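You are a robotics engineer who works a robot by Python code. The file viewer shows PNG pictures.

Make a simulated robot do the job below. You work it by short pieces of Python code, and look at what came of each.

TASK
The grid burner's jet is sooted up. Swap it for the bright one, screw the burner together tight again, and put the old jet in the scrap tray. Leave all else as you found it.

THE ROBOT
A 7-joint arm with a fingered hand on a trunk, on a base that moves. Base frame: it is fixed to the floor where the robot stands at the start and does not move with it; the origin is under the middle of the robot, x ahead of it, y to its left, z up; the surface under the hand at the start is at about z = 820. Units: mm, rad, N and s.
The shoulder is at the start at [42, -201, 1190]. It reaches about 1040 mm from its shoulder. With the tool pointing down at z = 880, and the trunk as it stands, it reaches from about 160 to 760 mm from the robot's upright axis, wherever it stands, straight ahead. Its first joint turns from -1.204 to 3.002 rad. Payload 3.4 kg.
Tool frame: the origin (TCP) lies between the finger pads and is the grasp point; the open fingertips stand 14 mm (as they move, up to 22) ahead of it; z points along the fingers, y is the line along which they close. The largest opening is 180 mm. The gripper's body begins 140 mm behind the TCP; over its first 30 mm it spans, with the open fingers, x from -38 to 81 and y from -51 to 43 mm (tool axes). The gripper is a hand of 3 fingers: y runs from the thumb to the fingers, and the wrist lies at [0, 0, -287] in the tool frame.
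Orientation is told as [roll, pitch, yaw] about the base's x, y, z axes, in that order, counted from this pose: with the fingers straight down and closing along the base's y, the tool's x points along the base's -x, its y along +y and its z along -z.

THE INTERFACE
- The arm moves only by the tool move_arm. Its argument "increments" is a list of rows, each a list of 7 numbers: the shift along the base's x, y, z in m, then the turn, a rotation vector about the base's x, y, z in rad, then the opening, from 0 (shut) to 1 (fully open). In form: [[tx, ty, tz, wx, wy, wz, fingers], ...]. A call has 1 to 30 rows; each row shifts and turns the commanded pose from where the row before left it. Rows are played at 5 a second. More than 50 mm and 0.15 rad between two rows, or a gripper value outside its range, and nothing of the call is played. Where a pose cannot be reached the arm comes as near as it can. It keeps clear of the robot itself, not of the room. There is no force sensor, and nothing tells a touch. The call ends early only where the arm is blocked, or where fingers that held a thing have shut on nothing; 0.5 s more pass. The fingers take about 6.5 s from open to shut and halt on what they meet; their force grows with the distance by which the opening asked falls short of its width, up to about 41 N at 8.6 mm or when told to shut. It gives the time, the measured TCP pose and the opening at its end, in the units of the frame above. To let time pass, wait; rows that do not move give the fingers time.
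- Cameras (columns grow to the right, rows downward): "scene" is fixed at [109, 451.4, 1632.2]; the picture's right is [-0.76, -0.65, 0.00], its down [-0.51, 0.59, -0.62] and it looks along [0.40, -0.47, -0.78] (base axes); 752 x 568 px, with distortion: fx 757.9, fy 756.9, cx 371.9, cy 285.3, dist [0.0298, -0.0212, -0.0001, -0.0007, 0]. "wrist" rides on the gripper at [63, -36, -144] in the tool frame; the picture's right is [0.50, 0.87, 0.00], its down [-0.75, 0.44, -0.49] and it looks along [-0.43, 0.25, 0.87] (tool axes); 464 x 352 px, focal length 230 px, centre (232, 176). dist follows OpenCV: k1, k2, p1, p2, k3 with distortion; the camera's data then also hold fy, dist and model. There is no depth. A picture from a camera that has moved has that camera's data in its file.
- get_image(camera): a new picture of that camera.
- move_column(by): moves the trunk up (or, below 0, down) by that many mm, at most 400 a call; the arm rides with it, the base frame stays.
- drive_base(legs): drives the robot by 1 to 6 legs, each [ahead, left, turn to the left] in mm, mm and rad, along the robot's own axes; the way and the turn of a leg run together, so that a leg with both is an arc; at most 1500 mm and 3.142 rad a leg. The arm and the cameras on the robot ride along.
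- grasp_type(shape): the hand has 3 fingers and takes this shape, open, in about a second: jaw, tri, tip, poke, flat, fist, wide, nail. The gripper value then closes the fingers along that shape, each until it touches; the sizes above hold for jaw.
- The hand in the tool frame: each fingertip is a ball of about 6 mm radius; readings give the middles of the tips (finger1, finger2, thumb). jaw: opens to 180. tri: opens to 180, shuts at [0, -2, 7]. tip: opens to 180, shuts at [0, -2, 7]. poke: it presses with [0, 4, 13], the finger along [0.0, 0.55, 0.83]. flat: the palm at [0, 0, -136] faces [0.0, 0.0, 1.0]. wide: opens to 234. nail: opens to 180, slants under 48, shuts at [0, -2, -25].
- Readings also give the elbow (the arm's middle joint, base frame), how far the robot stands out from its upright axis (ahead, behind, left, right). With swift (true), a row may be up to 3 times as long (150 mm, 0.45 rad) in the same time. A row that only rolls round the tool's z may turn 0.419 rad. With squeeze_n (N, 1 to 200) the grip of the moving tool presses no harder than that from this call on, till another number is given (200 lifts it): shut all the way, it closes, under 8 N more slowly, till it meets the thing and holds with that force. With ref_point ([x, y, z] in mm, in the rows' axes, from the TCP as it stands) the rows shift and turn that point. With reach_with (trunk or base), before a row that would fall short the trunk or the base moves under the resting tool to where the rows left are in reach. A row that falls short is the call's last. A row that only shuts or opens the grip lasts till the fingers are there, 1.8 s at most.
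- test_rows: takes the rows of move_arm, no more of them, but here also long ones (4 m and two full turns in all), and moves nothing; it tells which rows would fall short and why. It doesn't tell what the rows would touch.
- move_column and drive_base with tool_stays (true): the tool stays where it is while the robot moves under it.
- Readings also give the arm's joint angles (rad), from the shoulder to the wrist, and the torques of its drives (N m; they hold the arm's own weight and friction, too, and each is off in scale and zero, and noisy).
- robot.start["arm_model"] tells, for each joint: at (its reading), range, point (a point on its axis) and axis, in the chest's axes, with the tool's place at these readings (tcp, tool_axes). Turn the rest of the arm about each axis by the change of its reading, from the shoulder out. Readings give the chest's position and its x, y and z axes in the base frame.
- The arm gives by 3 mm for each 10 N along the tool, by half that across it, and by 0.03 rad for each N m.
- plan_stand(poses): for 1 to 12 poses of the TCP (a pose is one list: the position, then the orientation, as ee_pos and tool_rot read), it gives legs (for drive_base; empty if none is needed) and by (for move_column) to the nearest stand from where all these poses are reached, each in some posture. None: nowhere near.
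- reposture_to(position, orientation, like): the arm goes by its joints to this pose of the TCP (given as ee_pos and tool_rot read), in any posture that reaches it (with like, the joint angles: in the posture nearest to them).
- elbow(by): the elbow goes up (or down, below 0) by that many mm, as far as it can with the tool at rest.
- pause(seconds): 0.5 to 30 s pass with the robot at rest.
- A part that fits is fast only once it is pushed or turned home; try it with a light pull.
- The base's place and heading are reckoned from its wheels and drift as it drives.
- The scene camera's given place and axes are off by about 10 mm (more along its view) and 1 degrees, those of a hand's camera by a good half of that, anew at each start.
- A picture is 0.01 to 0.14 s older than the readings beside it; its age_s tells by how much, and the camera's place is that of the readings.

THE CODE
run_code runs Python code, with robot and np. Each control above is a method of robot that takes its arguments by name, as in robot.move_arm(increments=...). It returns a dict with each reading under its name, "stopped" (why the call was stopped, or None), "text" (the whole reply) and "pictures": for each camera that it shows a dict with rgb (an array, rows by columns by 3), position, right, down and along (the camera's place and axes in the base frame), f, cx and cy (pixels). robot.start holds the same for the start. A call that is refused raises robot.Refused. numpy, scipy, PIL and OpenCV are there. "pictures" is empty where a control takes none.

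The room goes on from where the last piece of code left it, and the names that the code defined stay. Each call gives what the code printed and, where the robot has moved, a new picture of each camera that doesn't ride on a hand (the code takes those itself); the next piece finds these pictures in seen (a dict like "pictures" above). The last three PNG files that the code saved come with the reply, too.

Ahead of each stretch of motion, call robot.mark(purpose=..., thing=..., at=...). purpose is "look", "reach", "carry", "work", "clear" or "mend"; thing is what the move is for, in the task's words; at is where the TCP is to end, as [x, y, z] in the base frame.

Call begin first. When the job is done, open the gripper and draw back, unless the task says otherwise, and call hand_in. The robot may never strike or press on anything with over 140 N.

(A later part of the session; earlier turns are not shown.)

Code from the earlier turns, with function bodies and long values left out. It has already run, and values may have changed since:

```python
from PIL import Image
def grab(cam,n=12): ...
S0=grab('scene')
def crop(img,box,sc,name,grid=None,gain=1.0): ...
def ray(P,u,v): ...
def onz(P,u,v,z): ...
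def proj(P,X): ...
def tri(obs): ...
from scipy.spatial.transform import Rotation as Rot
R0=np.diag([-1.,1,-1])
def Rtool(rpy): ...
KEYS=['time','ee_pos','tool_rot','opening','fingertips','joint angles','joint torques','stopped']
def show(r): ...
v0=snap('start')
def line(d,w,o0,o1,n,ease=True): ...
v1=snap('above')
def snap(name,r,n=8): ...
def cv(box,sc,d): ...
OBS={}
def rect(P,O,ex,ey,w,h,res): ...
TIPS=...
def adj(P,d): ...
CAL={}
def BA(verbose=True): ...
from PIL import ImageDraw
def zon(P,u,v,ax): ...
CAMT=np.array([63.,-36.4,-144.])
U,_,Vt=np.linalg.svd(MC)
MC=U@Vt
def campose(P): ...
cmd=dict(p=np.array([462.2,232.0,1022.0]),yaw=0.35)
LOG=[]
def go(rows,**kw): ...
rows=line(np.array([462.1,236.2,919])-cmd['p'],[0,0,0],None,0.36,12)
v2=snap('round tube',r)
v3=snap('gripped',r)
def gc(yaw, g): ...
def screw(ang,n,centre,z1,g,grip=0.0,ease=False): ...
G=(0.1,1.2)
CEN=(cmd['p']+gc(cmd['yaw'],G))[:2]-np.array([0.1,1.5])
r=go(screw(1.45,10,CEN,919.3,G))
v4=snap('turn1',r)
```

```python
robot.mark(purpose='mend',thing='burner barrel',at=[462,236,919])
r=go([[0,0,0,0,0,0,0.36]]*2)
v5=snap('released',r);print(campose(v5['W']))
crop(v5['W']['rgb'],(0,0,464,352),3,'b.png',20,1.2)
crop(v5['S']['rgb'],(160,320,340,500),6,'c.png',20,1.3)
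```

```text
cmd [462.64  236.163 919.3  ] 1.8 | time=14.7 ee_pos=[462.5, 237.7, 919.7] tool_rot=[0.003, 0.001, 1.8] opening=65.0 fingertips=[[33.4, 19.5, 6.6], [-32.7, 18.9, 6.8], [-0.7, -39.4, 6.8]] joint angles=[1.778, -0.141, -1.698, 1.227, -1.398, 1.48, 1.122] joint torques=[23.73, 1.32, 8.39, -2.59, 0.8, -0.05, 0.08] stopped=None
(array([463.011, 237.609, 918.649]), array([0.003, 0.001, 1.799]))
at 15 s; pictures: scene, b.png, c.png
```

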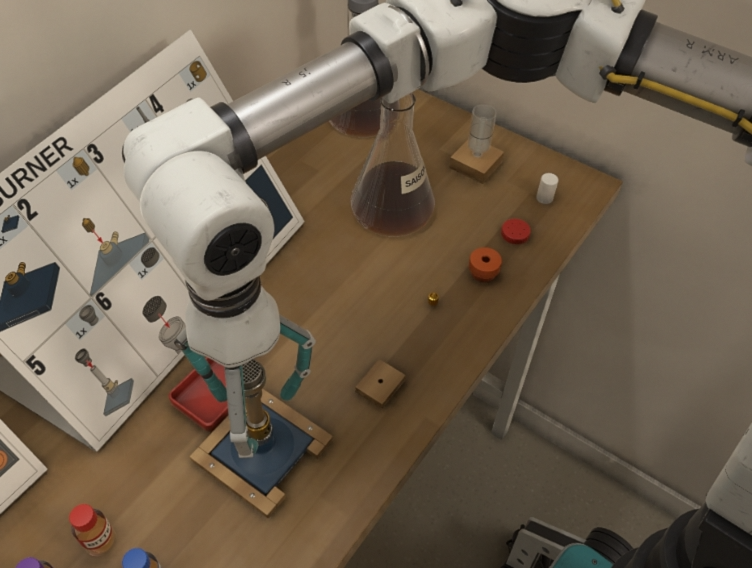

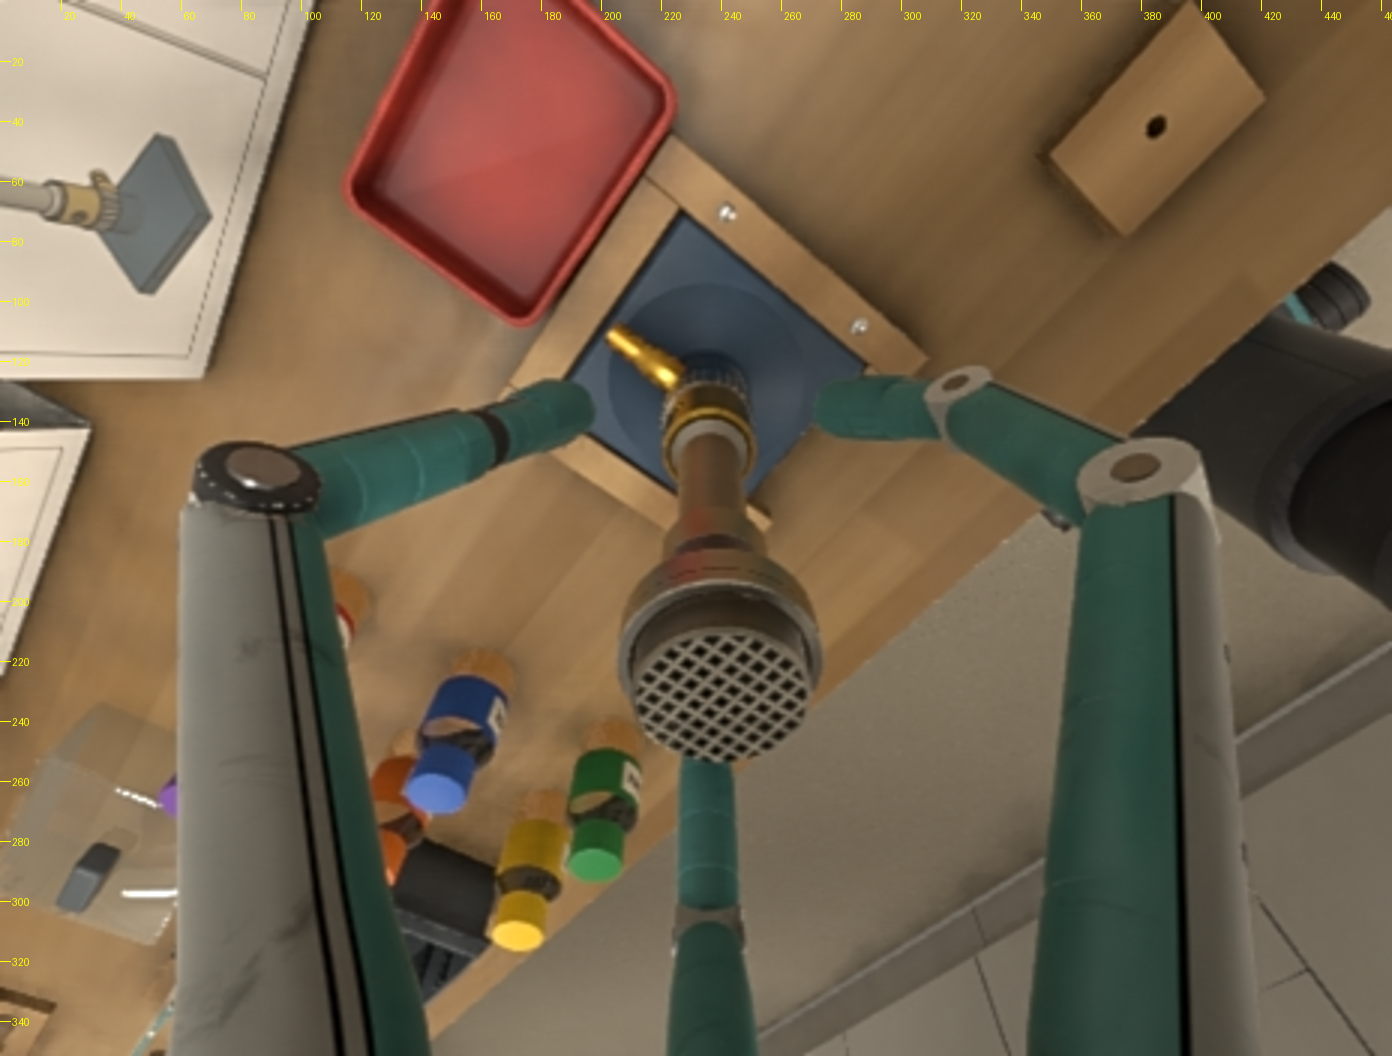

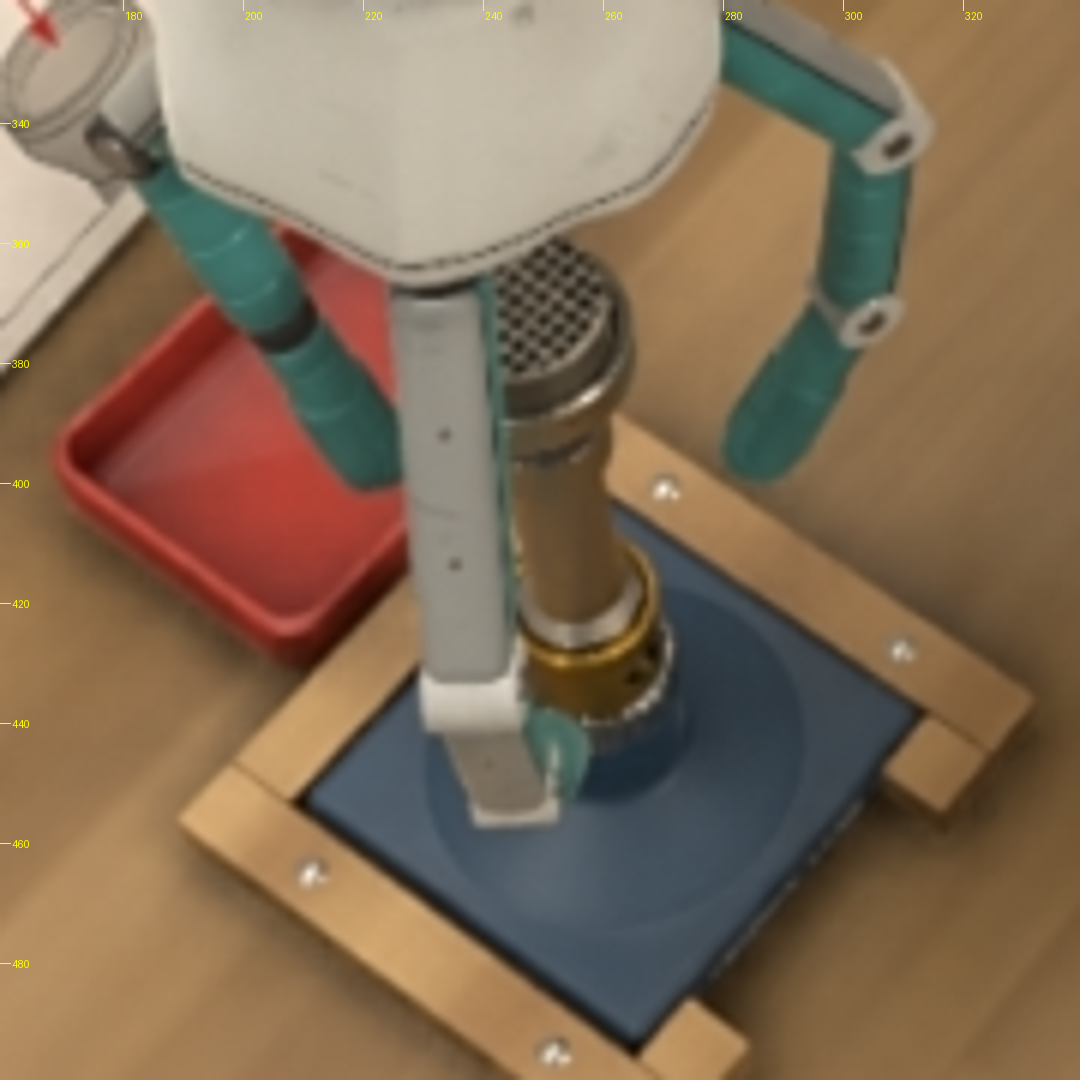

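```python
OBS[5]=cv((0,0),3,dict(sA=(727,212),sB=(859,326),fB=(930,358),iA=(682,207),hole=(1156,126),bB=(1266,98),bD=(1126,237),bC=(1049,155),pB=(205,378)))
del OBS[2]['grid']
OBS[2].update(cv((130,60),5,dict(grid=(541,845))))
TIPS+=[(5,'W',2,145+355/8-.5,35+810/8-.5),(5,'W',0,145+1085/8-.5,35+808/8-.5)]
BA()
for k in ['iA','iB','iC','iD','grid','hole','jet','pB']: print(k,CAL['X'][k])
crop(v5['W']['rgb'],(195,95,275,175),14,'a.png',10,1.8)
crop(v2['W']['rgb'],(195,95,275,175),14,'b.png',10,1.8)
crop(S0['rgb'],(225,400,290,465),16,'c.png',10,1.9)
```

```text
rms 0.5107914426535229
scene [-8.33  -1.397  7.457] [ -9.844   5.184 -11.599] sd [3.204 2.73  2.014] [3.637 4.242 2.843]
wrist [ -0.884   2.563 -12.955] [ 2.174 -3.424  7.499] sd [0.669 0.779 1.104] [3.209 2.675 4.141]
1 [ 0.224  0.04  -0.056] [-1.085  0.622 -0.325]
0 [-0.169  0.117  0.316] [-0.415 -1.269  0.681]
2 [ 0.149 -0.245 -0.006] [1.108 1.088 0.544]
5 [ 0.159 -0.242 -0.842] [ 0.899 -0.177 -0.286]
iA [507.3   198.714 829.415]
iB [422.774 191.092 829.414]
iC [499.6   282.686 829.444]
iD [415.318 275.414 829.417]
grid [461.112 236.345 992.398]
hole [415.107  82.65  830.108]
jet [444.386 -58.088 831.801]
pB [599.399 362.841 823.172]
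at 15 s; pictures: a.png, b.png, c.png
```

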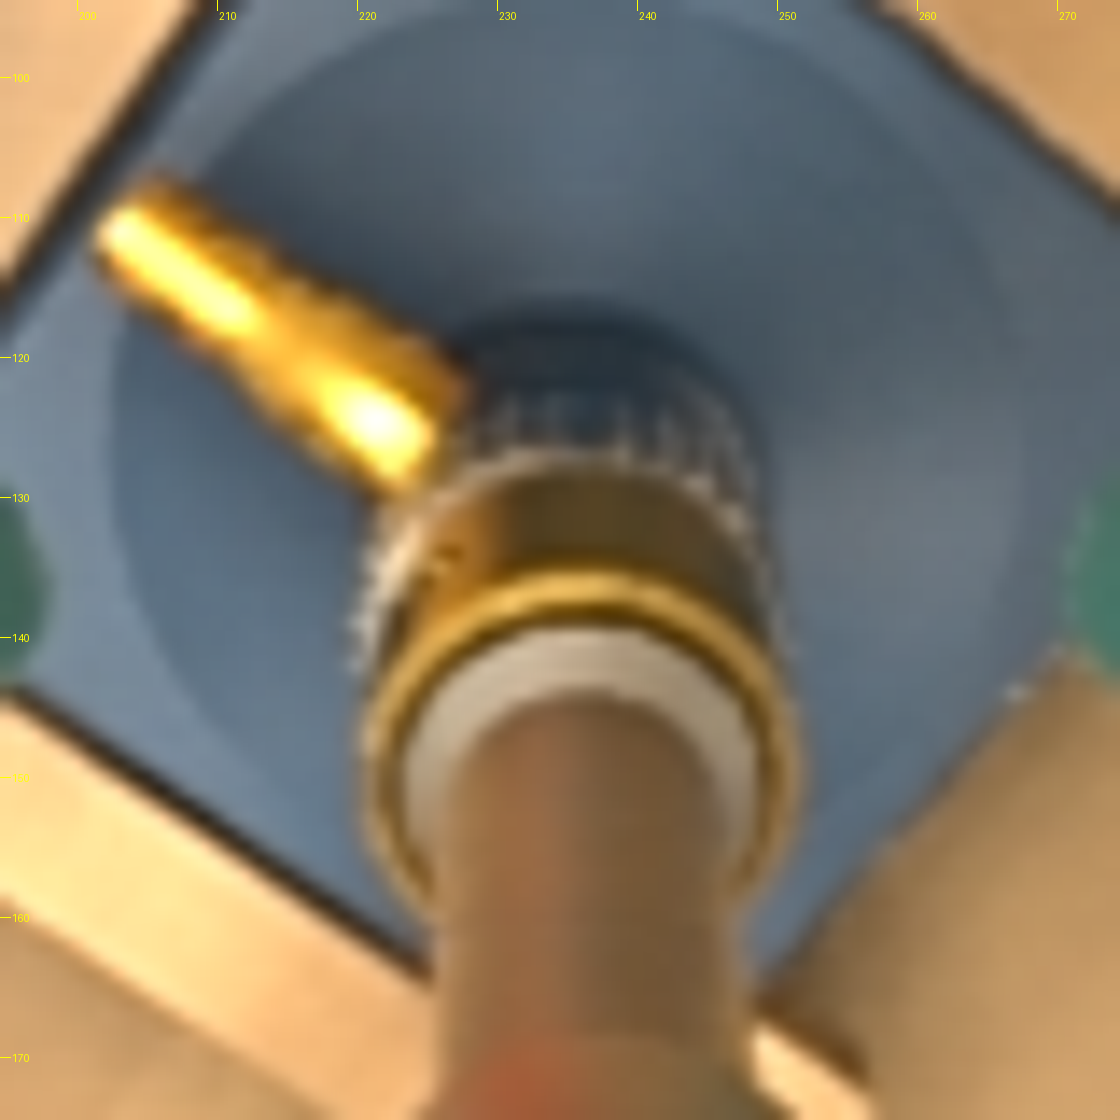

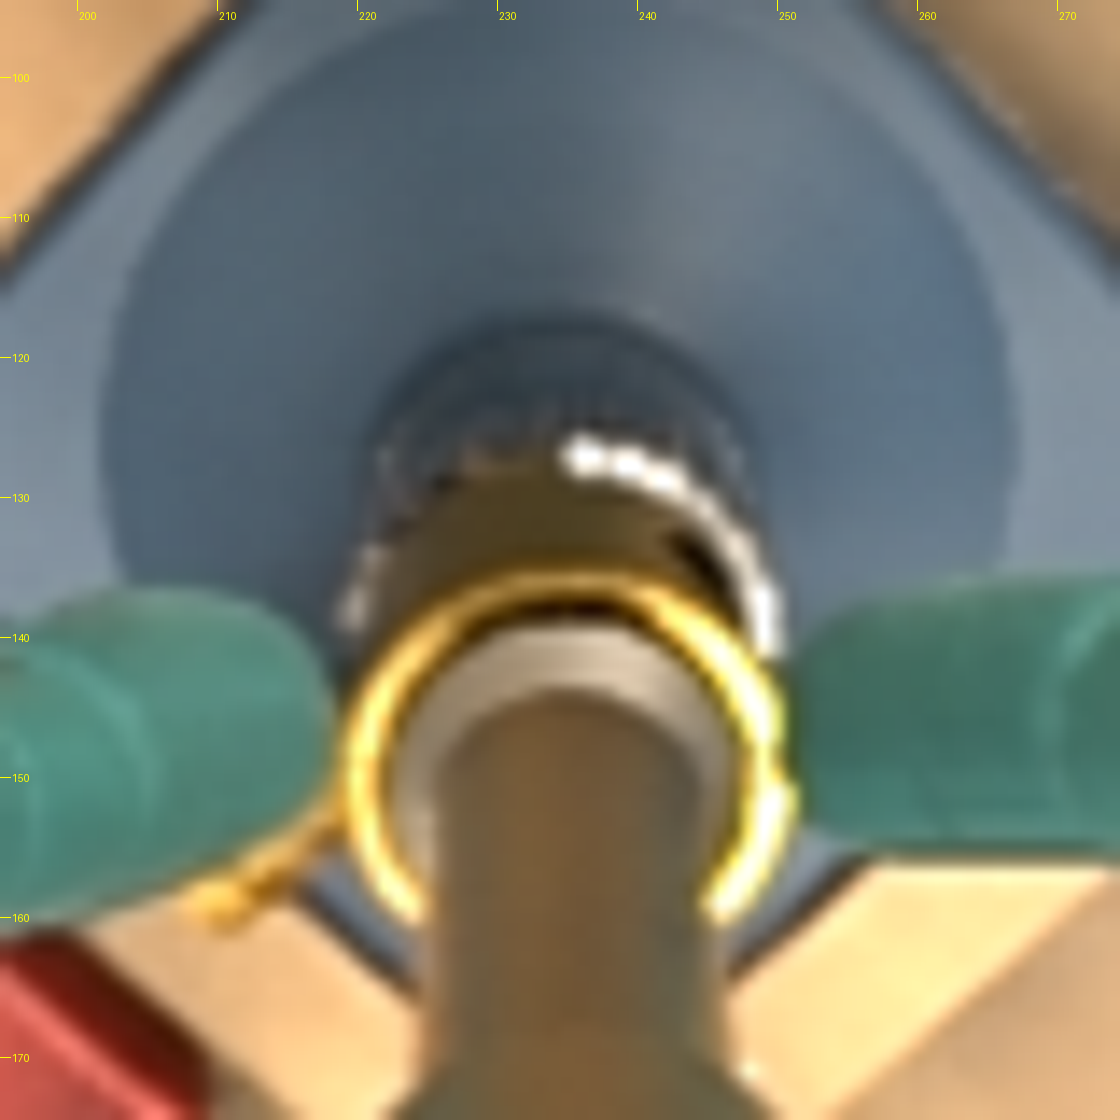

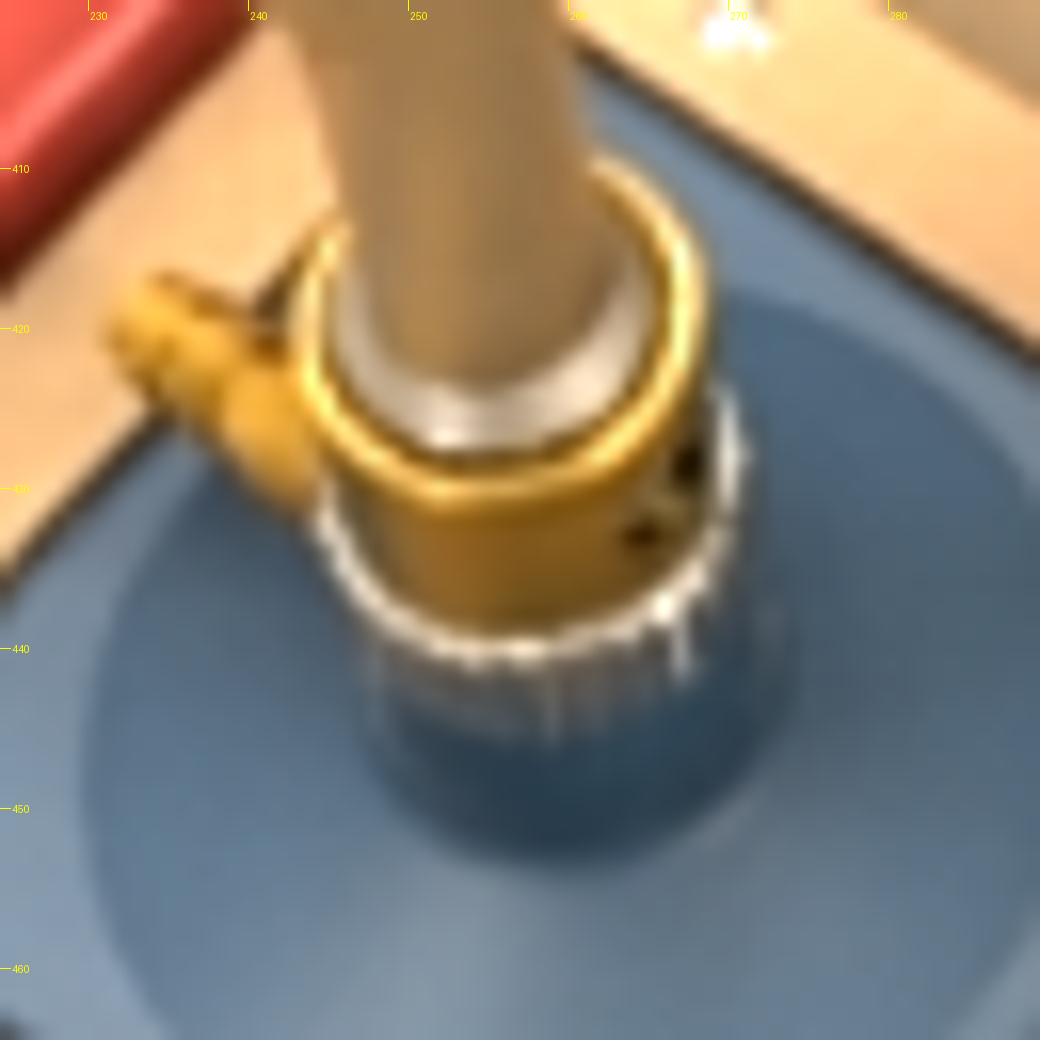

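```python
def overlay(P,img,box,sc,name,circles=(),pts=(),gain=1.6):
    im=crop(img,box,sc,name,10,gain);d=ImageDraw.Draw(im)
    th=np.linspace(0,2*np.pi,48,endpoint=False)
    cols=[(255,0,0),(0,255,0),(0,255,255),(255,0,255),(255,255,255),(0,0,255)]
    for i,(c,rad) in enumerate(circles):
        uv=proj(P,np.array(c)+rad*np.stack([np.cos(th),np.sin(th),0*th],1))
        for u,v in uv:
            X=(u+.5-box[0])*sc;Y=(v+.5-box[1])*sc;d.ellipse([X-1.5,Y-1.5,X+1.5,Y+1.5],fill=cols[i%6])
    for p in pts:
        u,v=proj(P,p);X=(u+.5-box[0])*sc;Y=(v+.5-box[1])*sc
        d.line([X-8,Y,X+8,Y],fill=(255,0,0));d.line([X,Y-8,X,Y+8],fill=(255,0,0))
    im.save(name);return im
C=CAL['C'];CS=C['S']
print('nipple tip',tri([(C[5],195+125/14-.5,95+215/14-.5),(CS,225+140/16-.5,400+318/16-.5)]))
print('nipple root',tri([(C[5],195+425/14-.5,95+445/14-.5),(CS,225+345/16-.5,400+485/16-.5)]))
ct=tri([(C[2],195+568/14-.5,95+778/14-.5),(CS,225+499/16-.5,400+325/16-.5),(C[5],195+584/14-.5,95+780/14-.5)]);print('collar top',ct)
ax=np.array([461.3,236.8])
cir=lambda ax:[((*ax,891.5),14.2),((*ax,868.5),15.2),((*ax,856),15.2),((*ax,838),15.2)]
overlay(C[5],v5['W']['rgb'],(195,95,275,175),14,'a.png',cir(ax))
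overlay(C[2],v2['W']['rgb'],(195,95,275,175),14,'b.png',cir(ax))
overlay(CS,S0['rgb'],(225,400,290,465),16,'c.png',cir(ax))
```

```text
nipple tip (array([500.491, 240.134, 848.419]), [0.3, 0.3])
nipple root (array([476.381, 238.993, 852.834]), [2.62, 2.62])
collar top (array([461.171, 236.656, 892.26 ]), [0.66, 0.39, 0.44])
at 15 s; pictures: a.png, b.png, c.png
```

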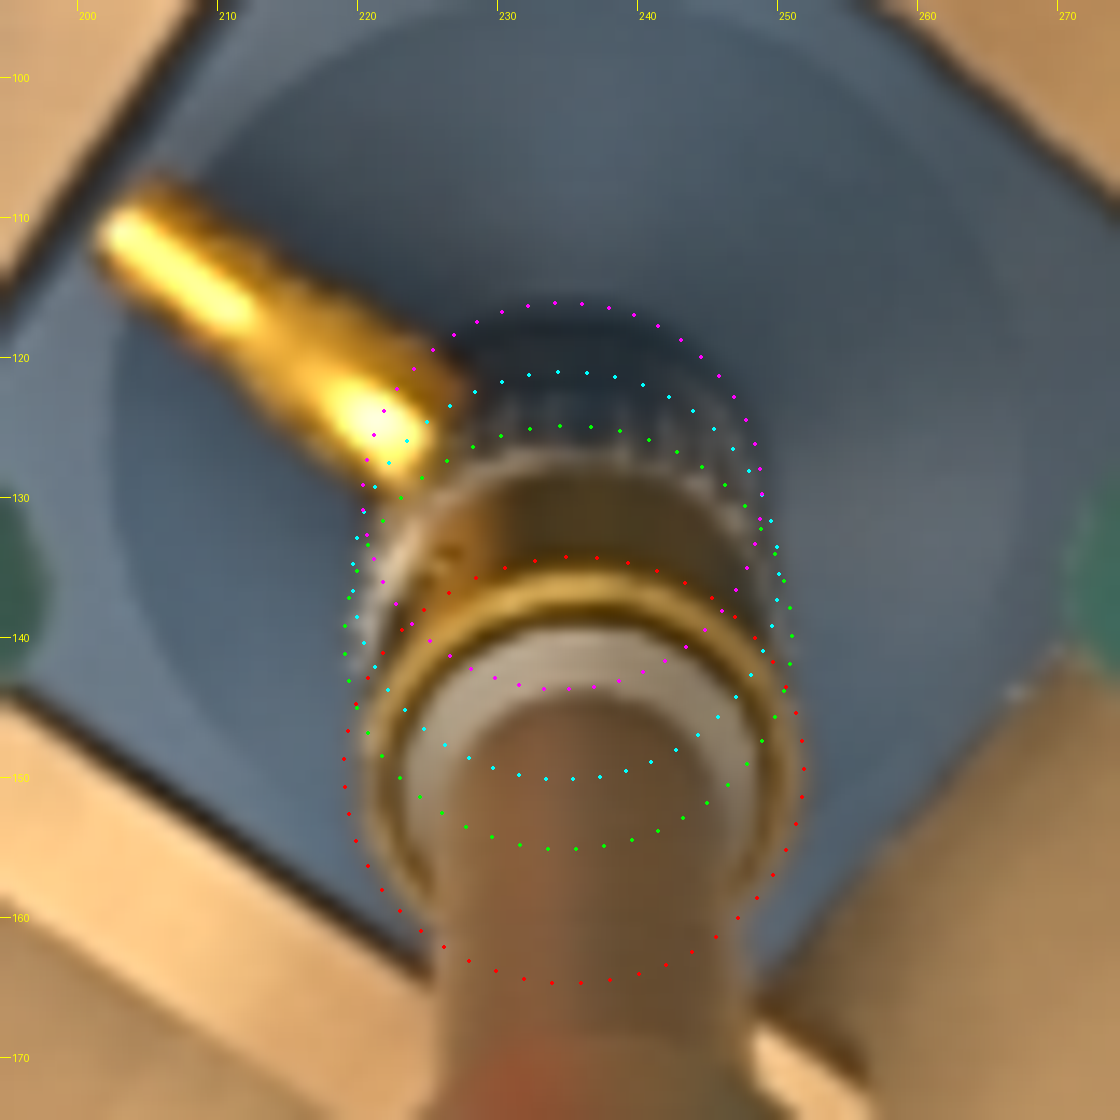

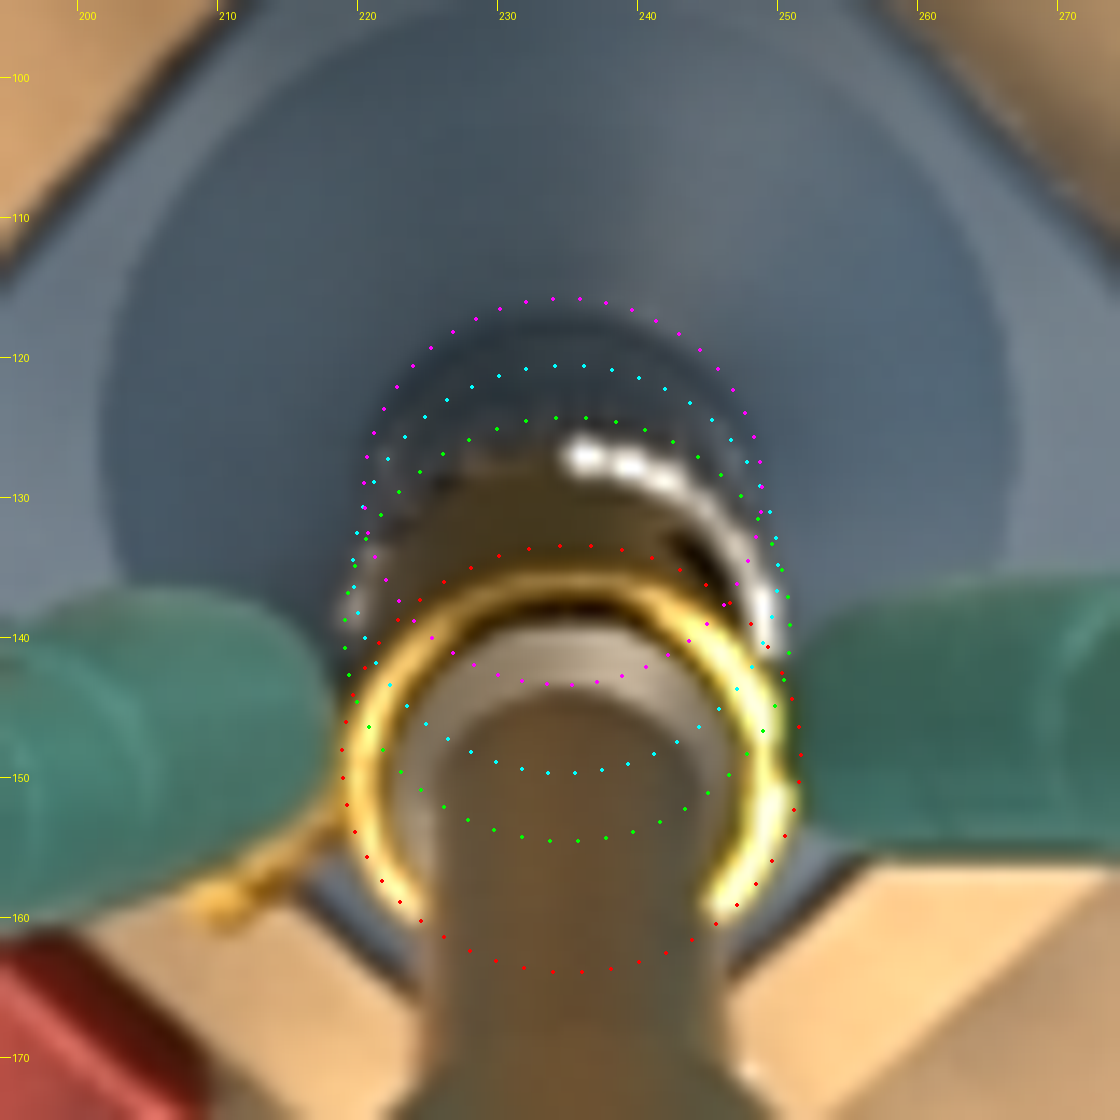

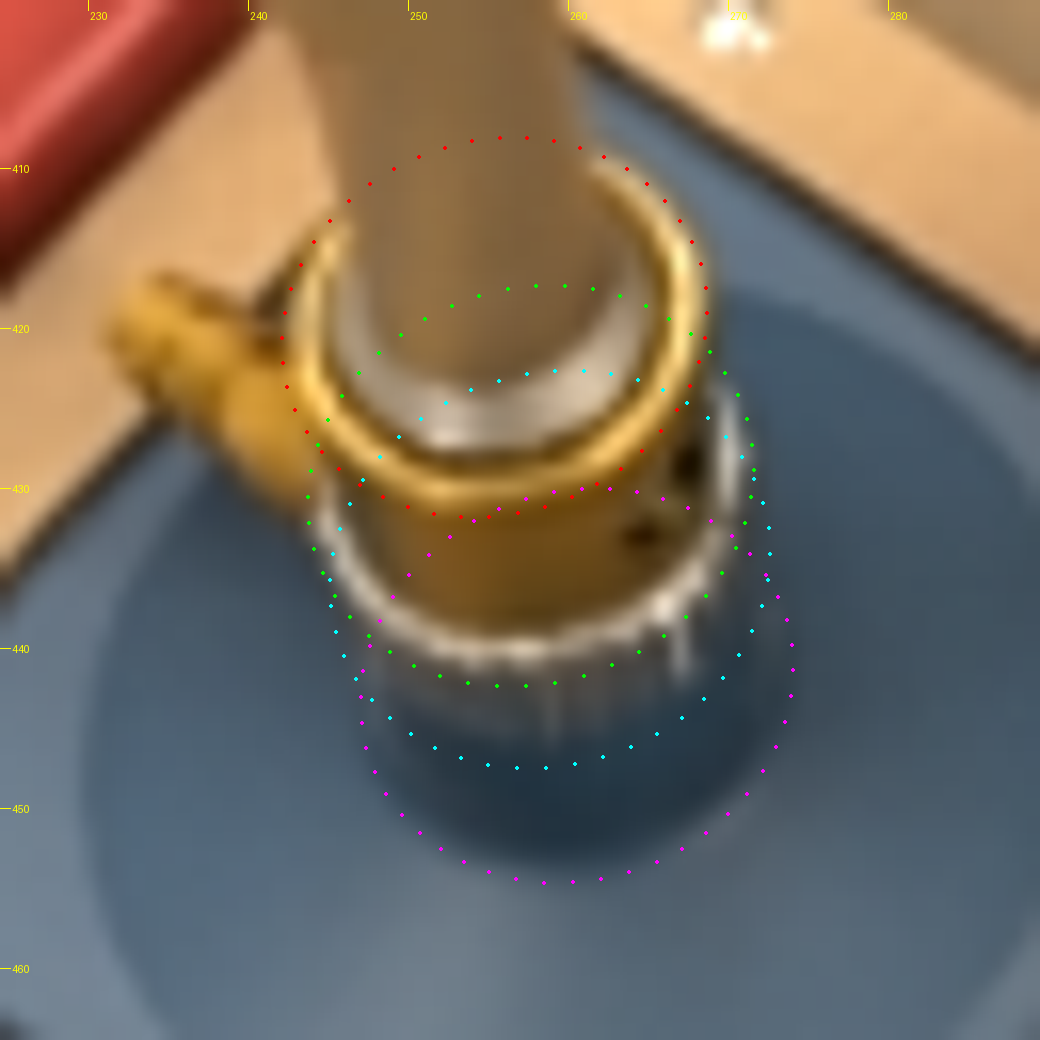

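```python
def tcp_of(C):
    # TCP pose implied by a calibrated wrist camera
    d=CAL['x'][6:12];M=np.stack([C['right'],C['down'],C['along']],1)@Rot.from_rotvec(d[3:]).as_matrix().T
    return campose(dict(position=C['position']-M@d[:3],right=M[:,0],down=M[:,1],along=M[:,2]))
for k in (0,1,2,5): print(k,tcp_of(CAL['C'][k]))
robot.mark(purpose='reach',thing='burner barrel (knurled nut)',at=[461,236.5,871.5])
r=go(line(np.array([461.0,236.3,871.5])-cmd['p'],[0,0,0.2-cmd['yaw']],0.36,0.24,18))
v6=snap('at nut',r);print(campose(v6['W']))
def Wc(v): return adj(v['W'],CAL['x'][6:12])
def tipsw(r): return np.array(r['ee_pos'])+np.array(r['fingertips'])@Rtool(r['tool_rot']).T
cir=lambda ax:[((*ax,892.5),13.6),((*ax,870.5),14.5),((*ax,857.5),14.5),((*ax,992.4),14.5)]
overlay(Wc(v6),v6['W']['rgb'],(150,110,320,352),5,'a.png',cir(ax),tipsw(r))
overlay(CS,v6['S']['rgb'],(190,370,320,490),8,'c.png',cir(ax),tipsw(r))
```

```text
0 (array([ 441.367,   44.867, 1184.149]), array([ 0.002,  0.002, -0.   ]))
1 (array([ 462.179,  232.066, 1021.984]), array([-0.004,  0.002,  0.347]))
2 (array([461.946, 235.329, 920.006]), array([-0.004,  0.005,  0.346]))
5 (array([463.435, 236.972, 919.198]), array([0.002, 0.001, 1.8  ]))
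cmd [461.  236.3 871.5] 0.2 | time=18.6 ee_pos=[461.6, 236.1, 871.1] tool_rot=[0.002, 0.006, 0.198] opening=43.2 fingertips=[[25.2, 14.9, 6.2], [-25.3, 13.8, 8.6], [-0.2, -28.1, 7.3]] joint angles=[1.756, -0.154, -1.806, 1.229, -1.377, 1.372, 2.723] joint torques=[23.26, 0.74, 8.54, -2.92, 0.89, 0.05, 0.02] stopped=None
(array([461.144, 236.266, 871.165]), array([-0.   ,  0.005,  0.197]))
at 19 s; pictures: scene, a.png, c.png
```

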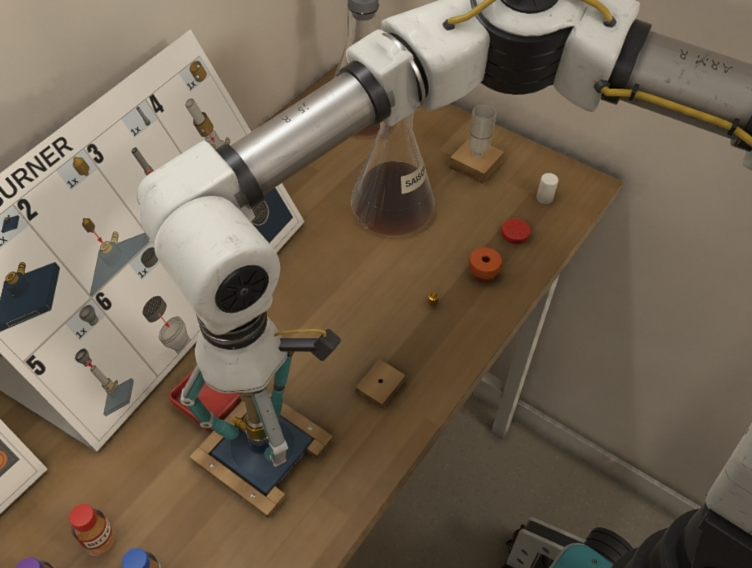

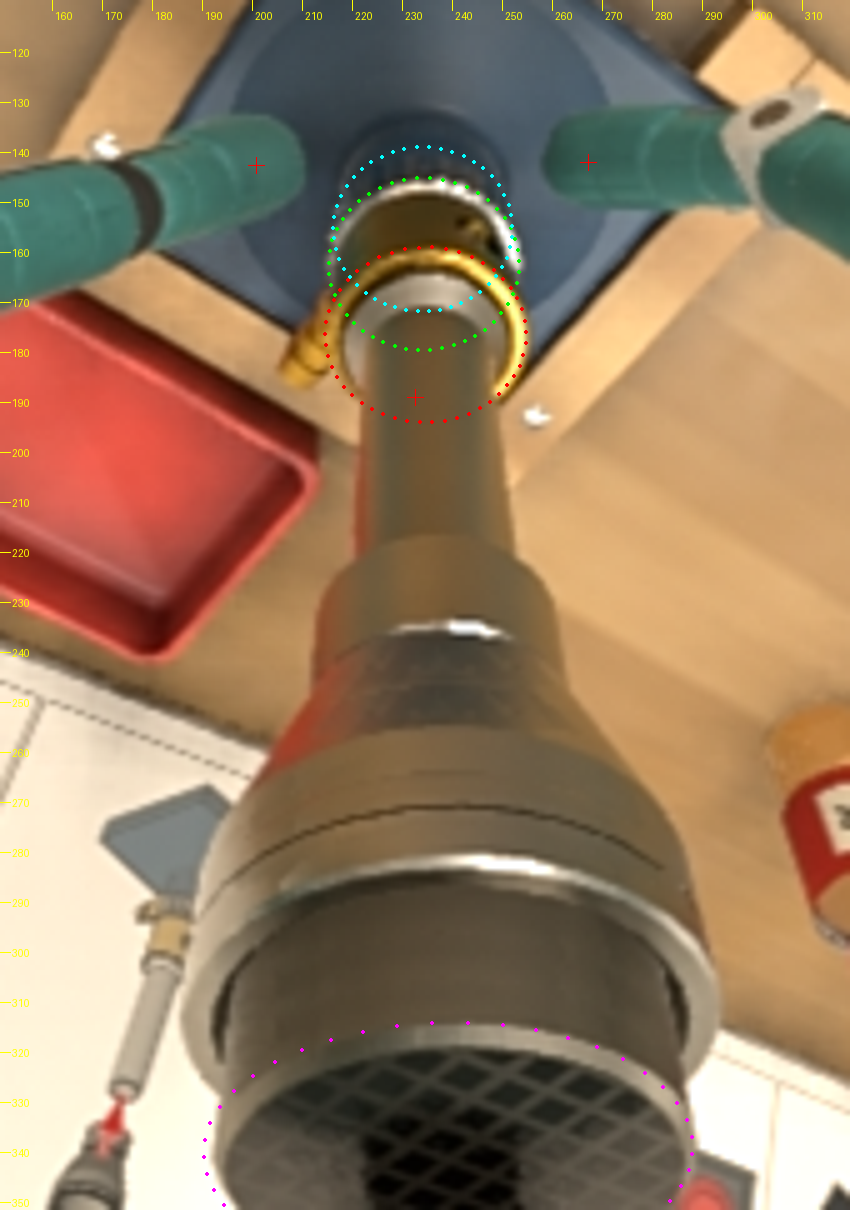

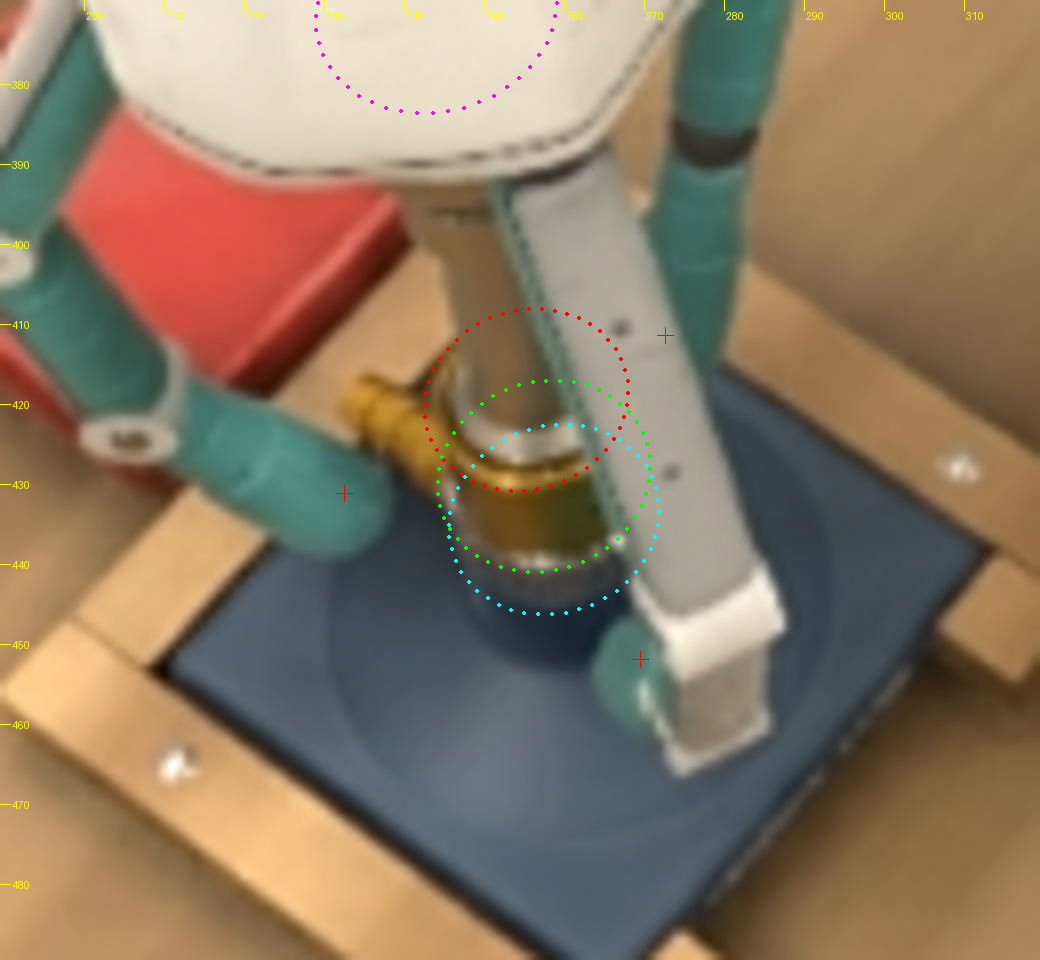

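```python
r=go([[0,0,0,0,0,0,0.0]],squeeze_n=15)
v7=snap('nut gripped',r)
robot.mark(purpose='work',thing='burner barrel (knurled nut)',at=[461,236.5,871.5])
if r['opening']>24 and r['opening']<32:
    r=go(line([0,0,0.1],[0,0,0.4],None,0.0,5,ease=False))
v8=snap('nut turn',r)
def pair(vs,box,sc,name,cam='W',gain=1.5):
    ims=[crop(v[cam]['rgb'],box,sc,'tmp.jpg',10,gain) for v in vs]
    o=Image.new('RGB',(sum(i.width for i in ims),ims[0].height))
    for k,i in enumerate(ims): o.paste(i,(k*i.width,0))
    o.save(name)
pair([v7,v8],(170,110,300,352),5,'a.png')
pair([v7,v8],(200,380,320,490),6,'c.png','S')
DIRS=np.array([[0.866,0.5],[-0.866,0.5],[0,-1]])
def rl(r):
    T=np.array(r['fingertips']);return 'radial',(T[:,:2]*DIRS).sum(1),'lateral',DIRS[:,0]*T[:,1]-DIRS[:,1]*T[:,0],'z',T[:,2]
print(rl(v7['r']));print(rl(r))
```

```text
cmd [461.  236.3 871.5] 0.2 | time=20.1 ee_pos=[461.9, 235.9, 870.7] tool_rot=[0.002, 0.006, 0.199] opening=23.8 fingertips=[[15.7, 9.4, 6.8], [-14.8, 9.1, 7.3], [-0.2, -17.0, 6.2]] joint angles=[1.756, -0.154, -1.806, 1.229, -1.379, 1.372, 2.723] joint torques=[23.96, 0.85, 9.58, -2.24, 1.25, 0.01, 0.01] stopped=None
('radial', array([18.296, 17.367, 17.   ]), 'lateral', array([ 0.29 , -0.481, -0.2  ]), 'z', array([6.8, 7.3, 6.2]))
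('radial', array([18.296, 17.367, 17.   ]), 'lateral', array([ 0.29 , -0.481, -0.2  ]), 'z', array([6.8, 7.3, 6.2]))
at 20 s; pictures: scene, a.png, c.png
```

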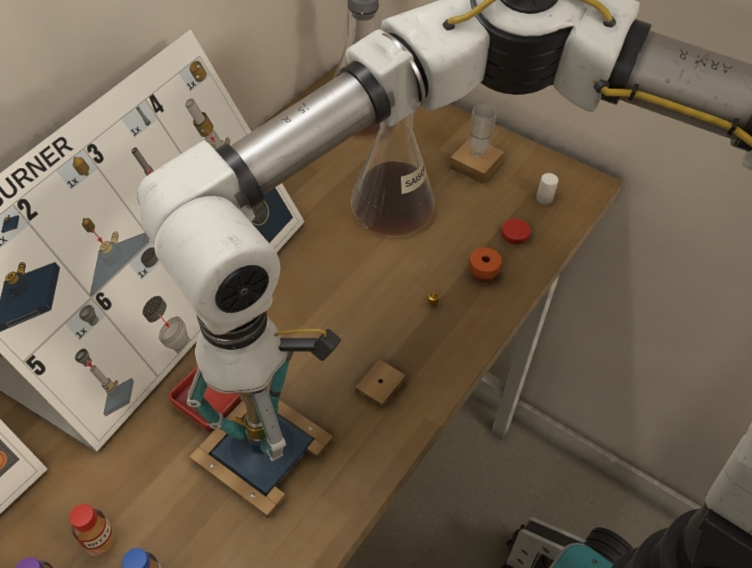

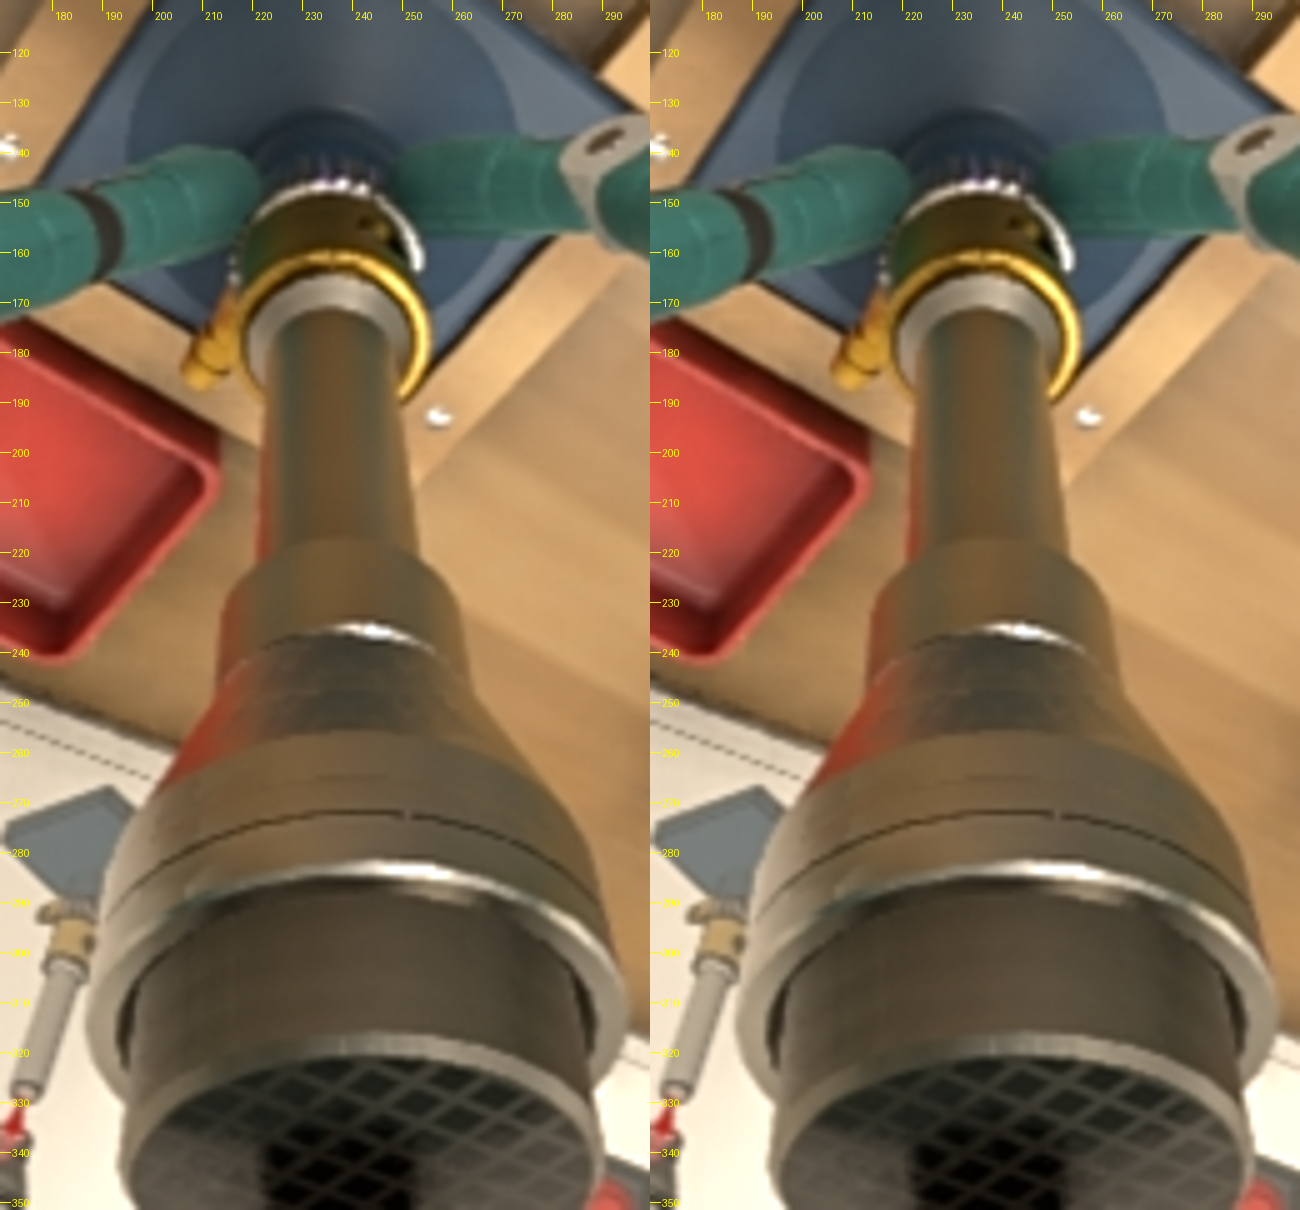

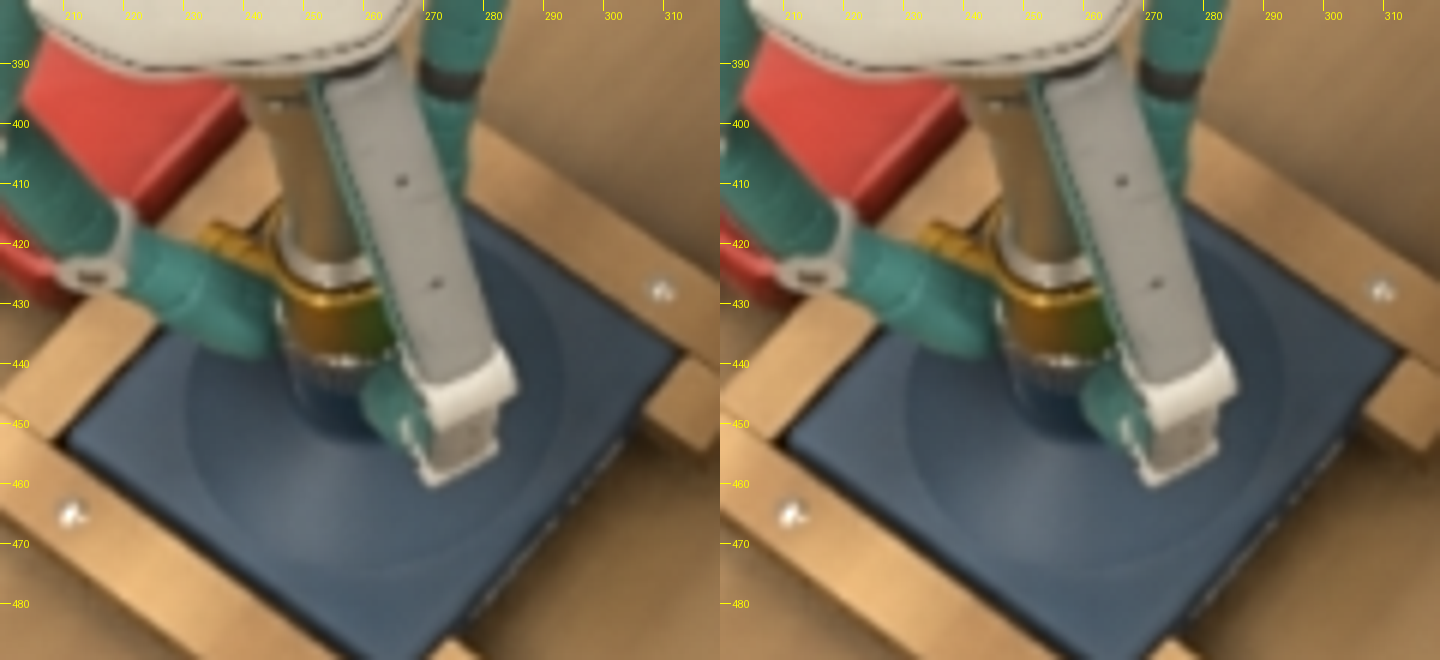

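```python
r=go(line([0,0,0.1],[0,0,0.4],None,0.0,5,ease=False))
v8=snap('nut turn',r)
pair([v7,v8],(170,110,300,352),5,'a.png')
pair([v7,v8],(200,380,320,490),6,'c.png','S')
print(rl(r))
```

```text
cmd [461.  236.3 871.6] 0.6 | time=22.3 ee_pos=[461.8, 236.5, 870.8] tool_rot=[0.003, 0.0, 0.589] opening=25.2 fingertips=[[15.7, 10.1, 7.5], [-16.0, 7.3, 7.0], [-0.4, -17.4, 5.8]] joint angles=[1.744, -0.152, -1.791, 1.229, -1.398, 1.382, 2.335] joint torques=[25.63, 0.3, 9.65, -3.08, 0.79, -0.09, -0.19] stopped=None
('radial', array([18.646, 17.506, 17.4  ]), 'lateral', array([ 0.897,  1.678, -0.4  ]), 'z', array([7.5, 7. , 5.8]))
at 22 s; pictures: scene, a.png, c.png
```

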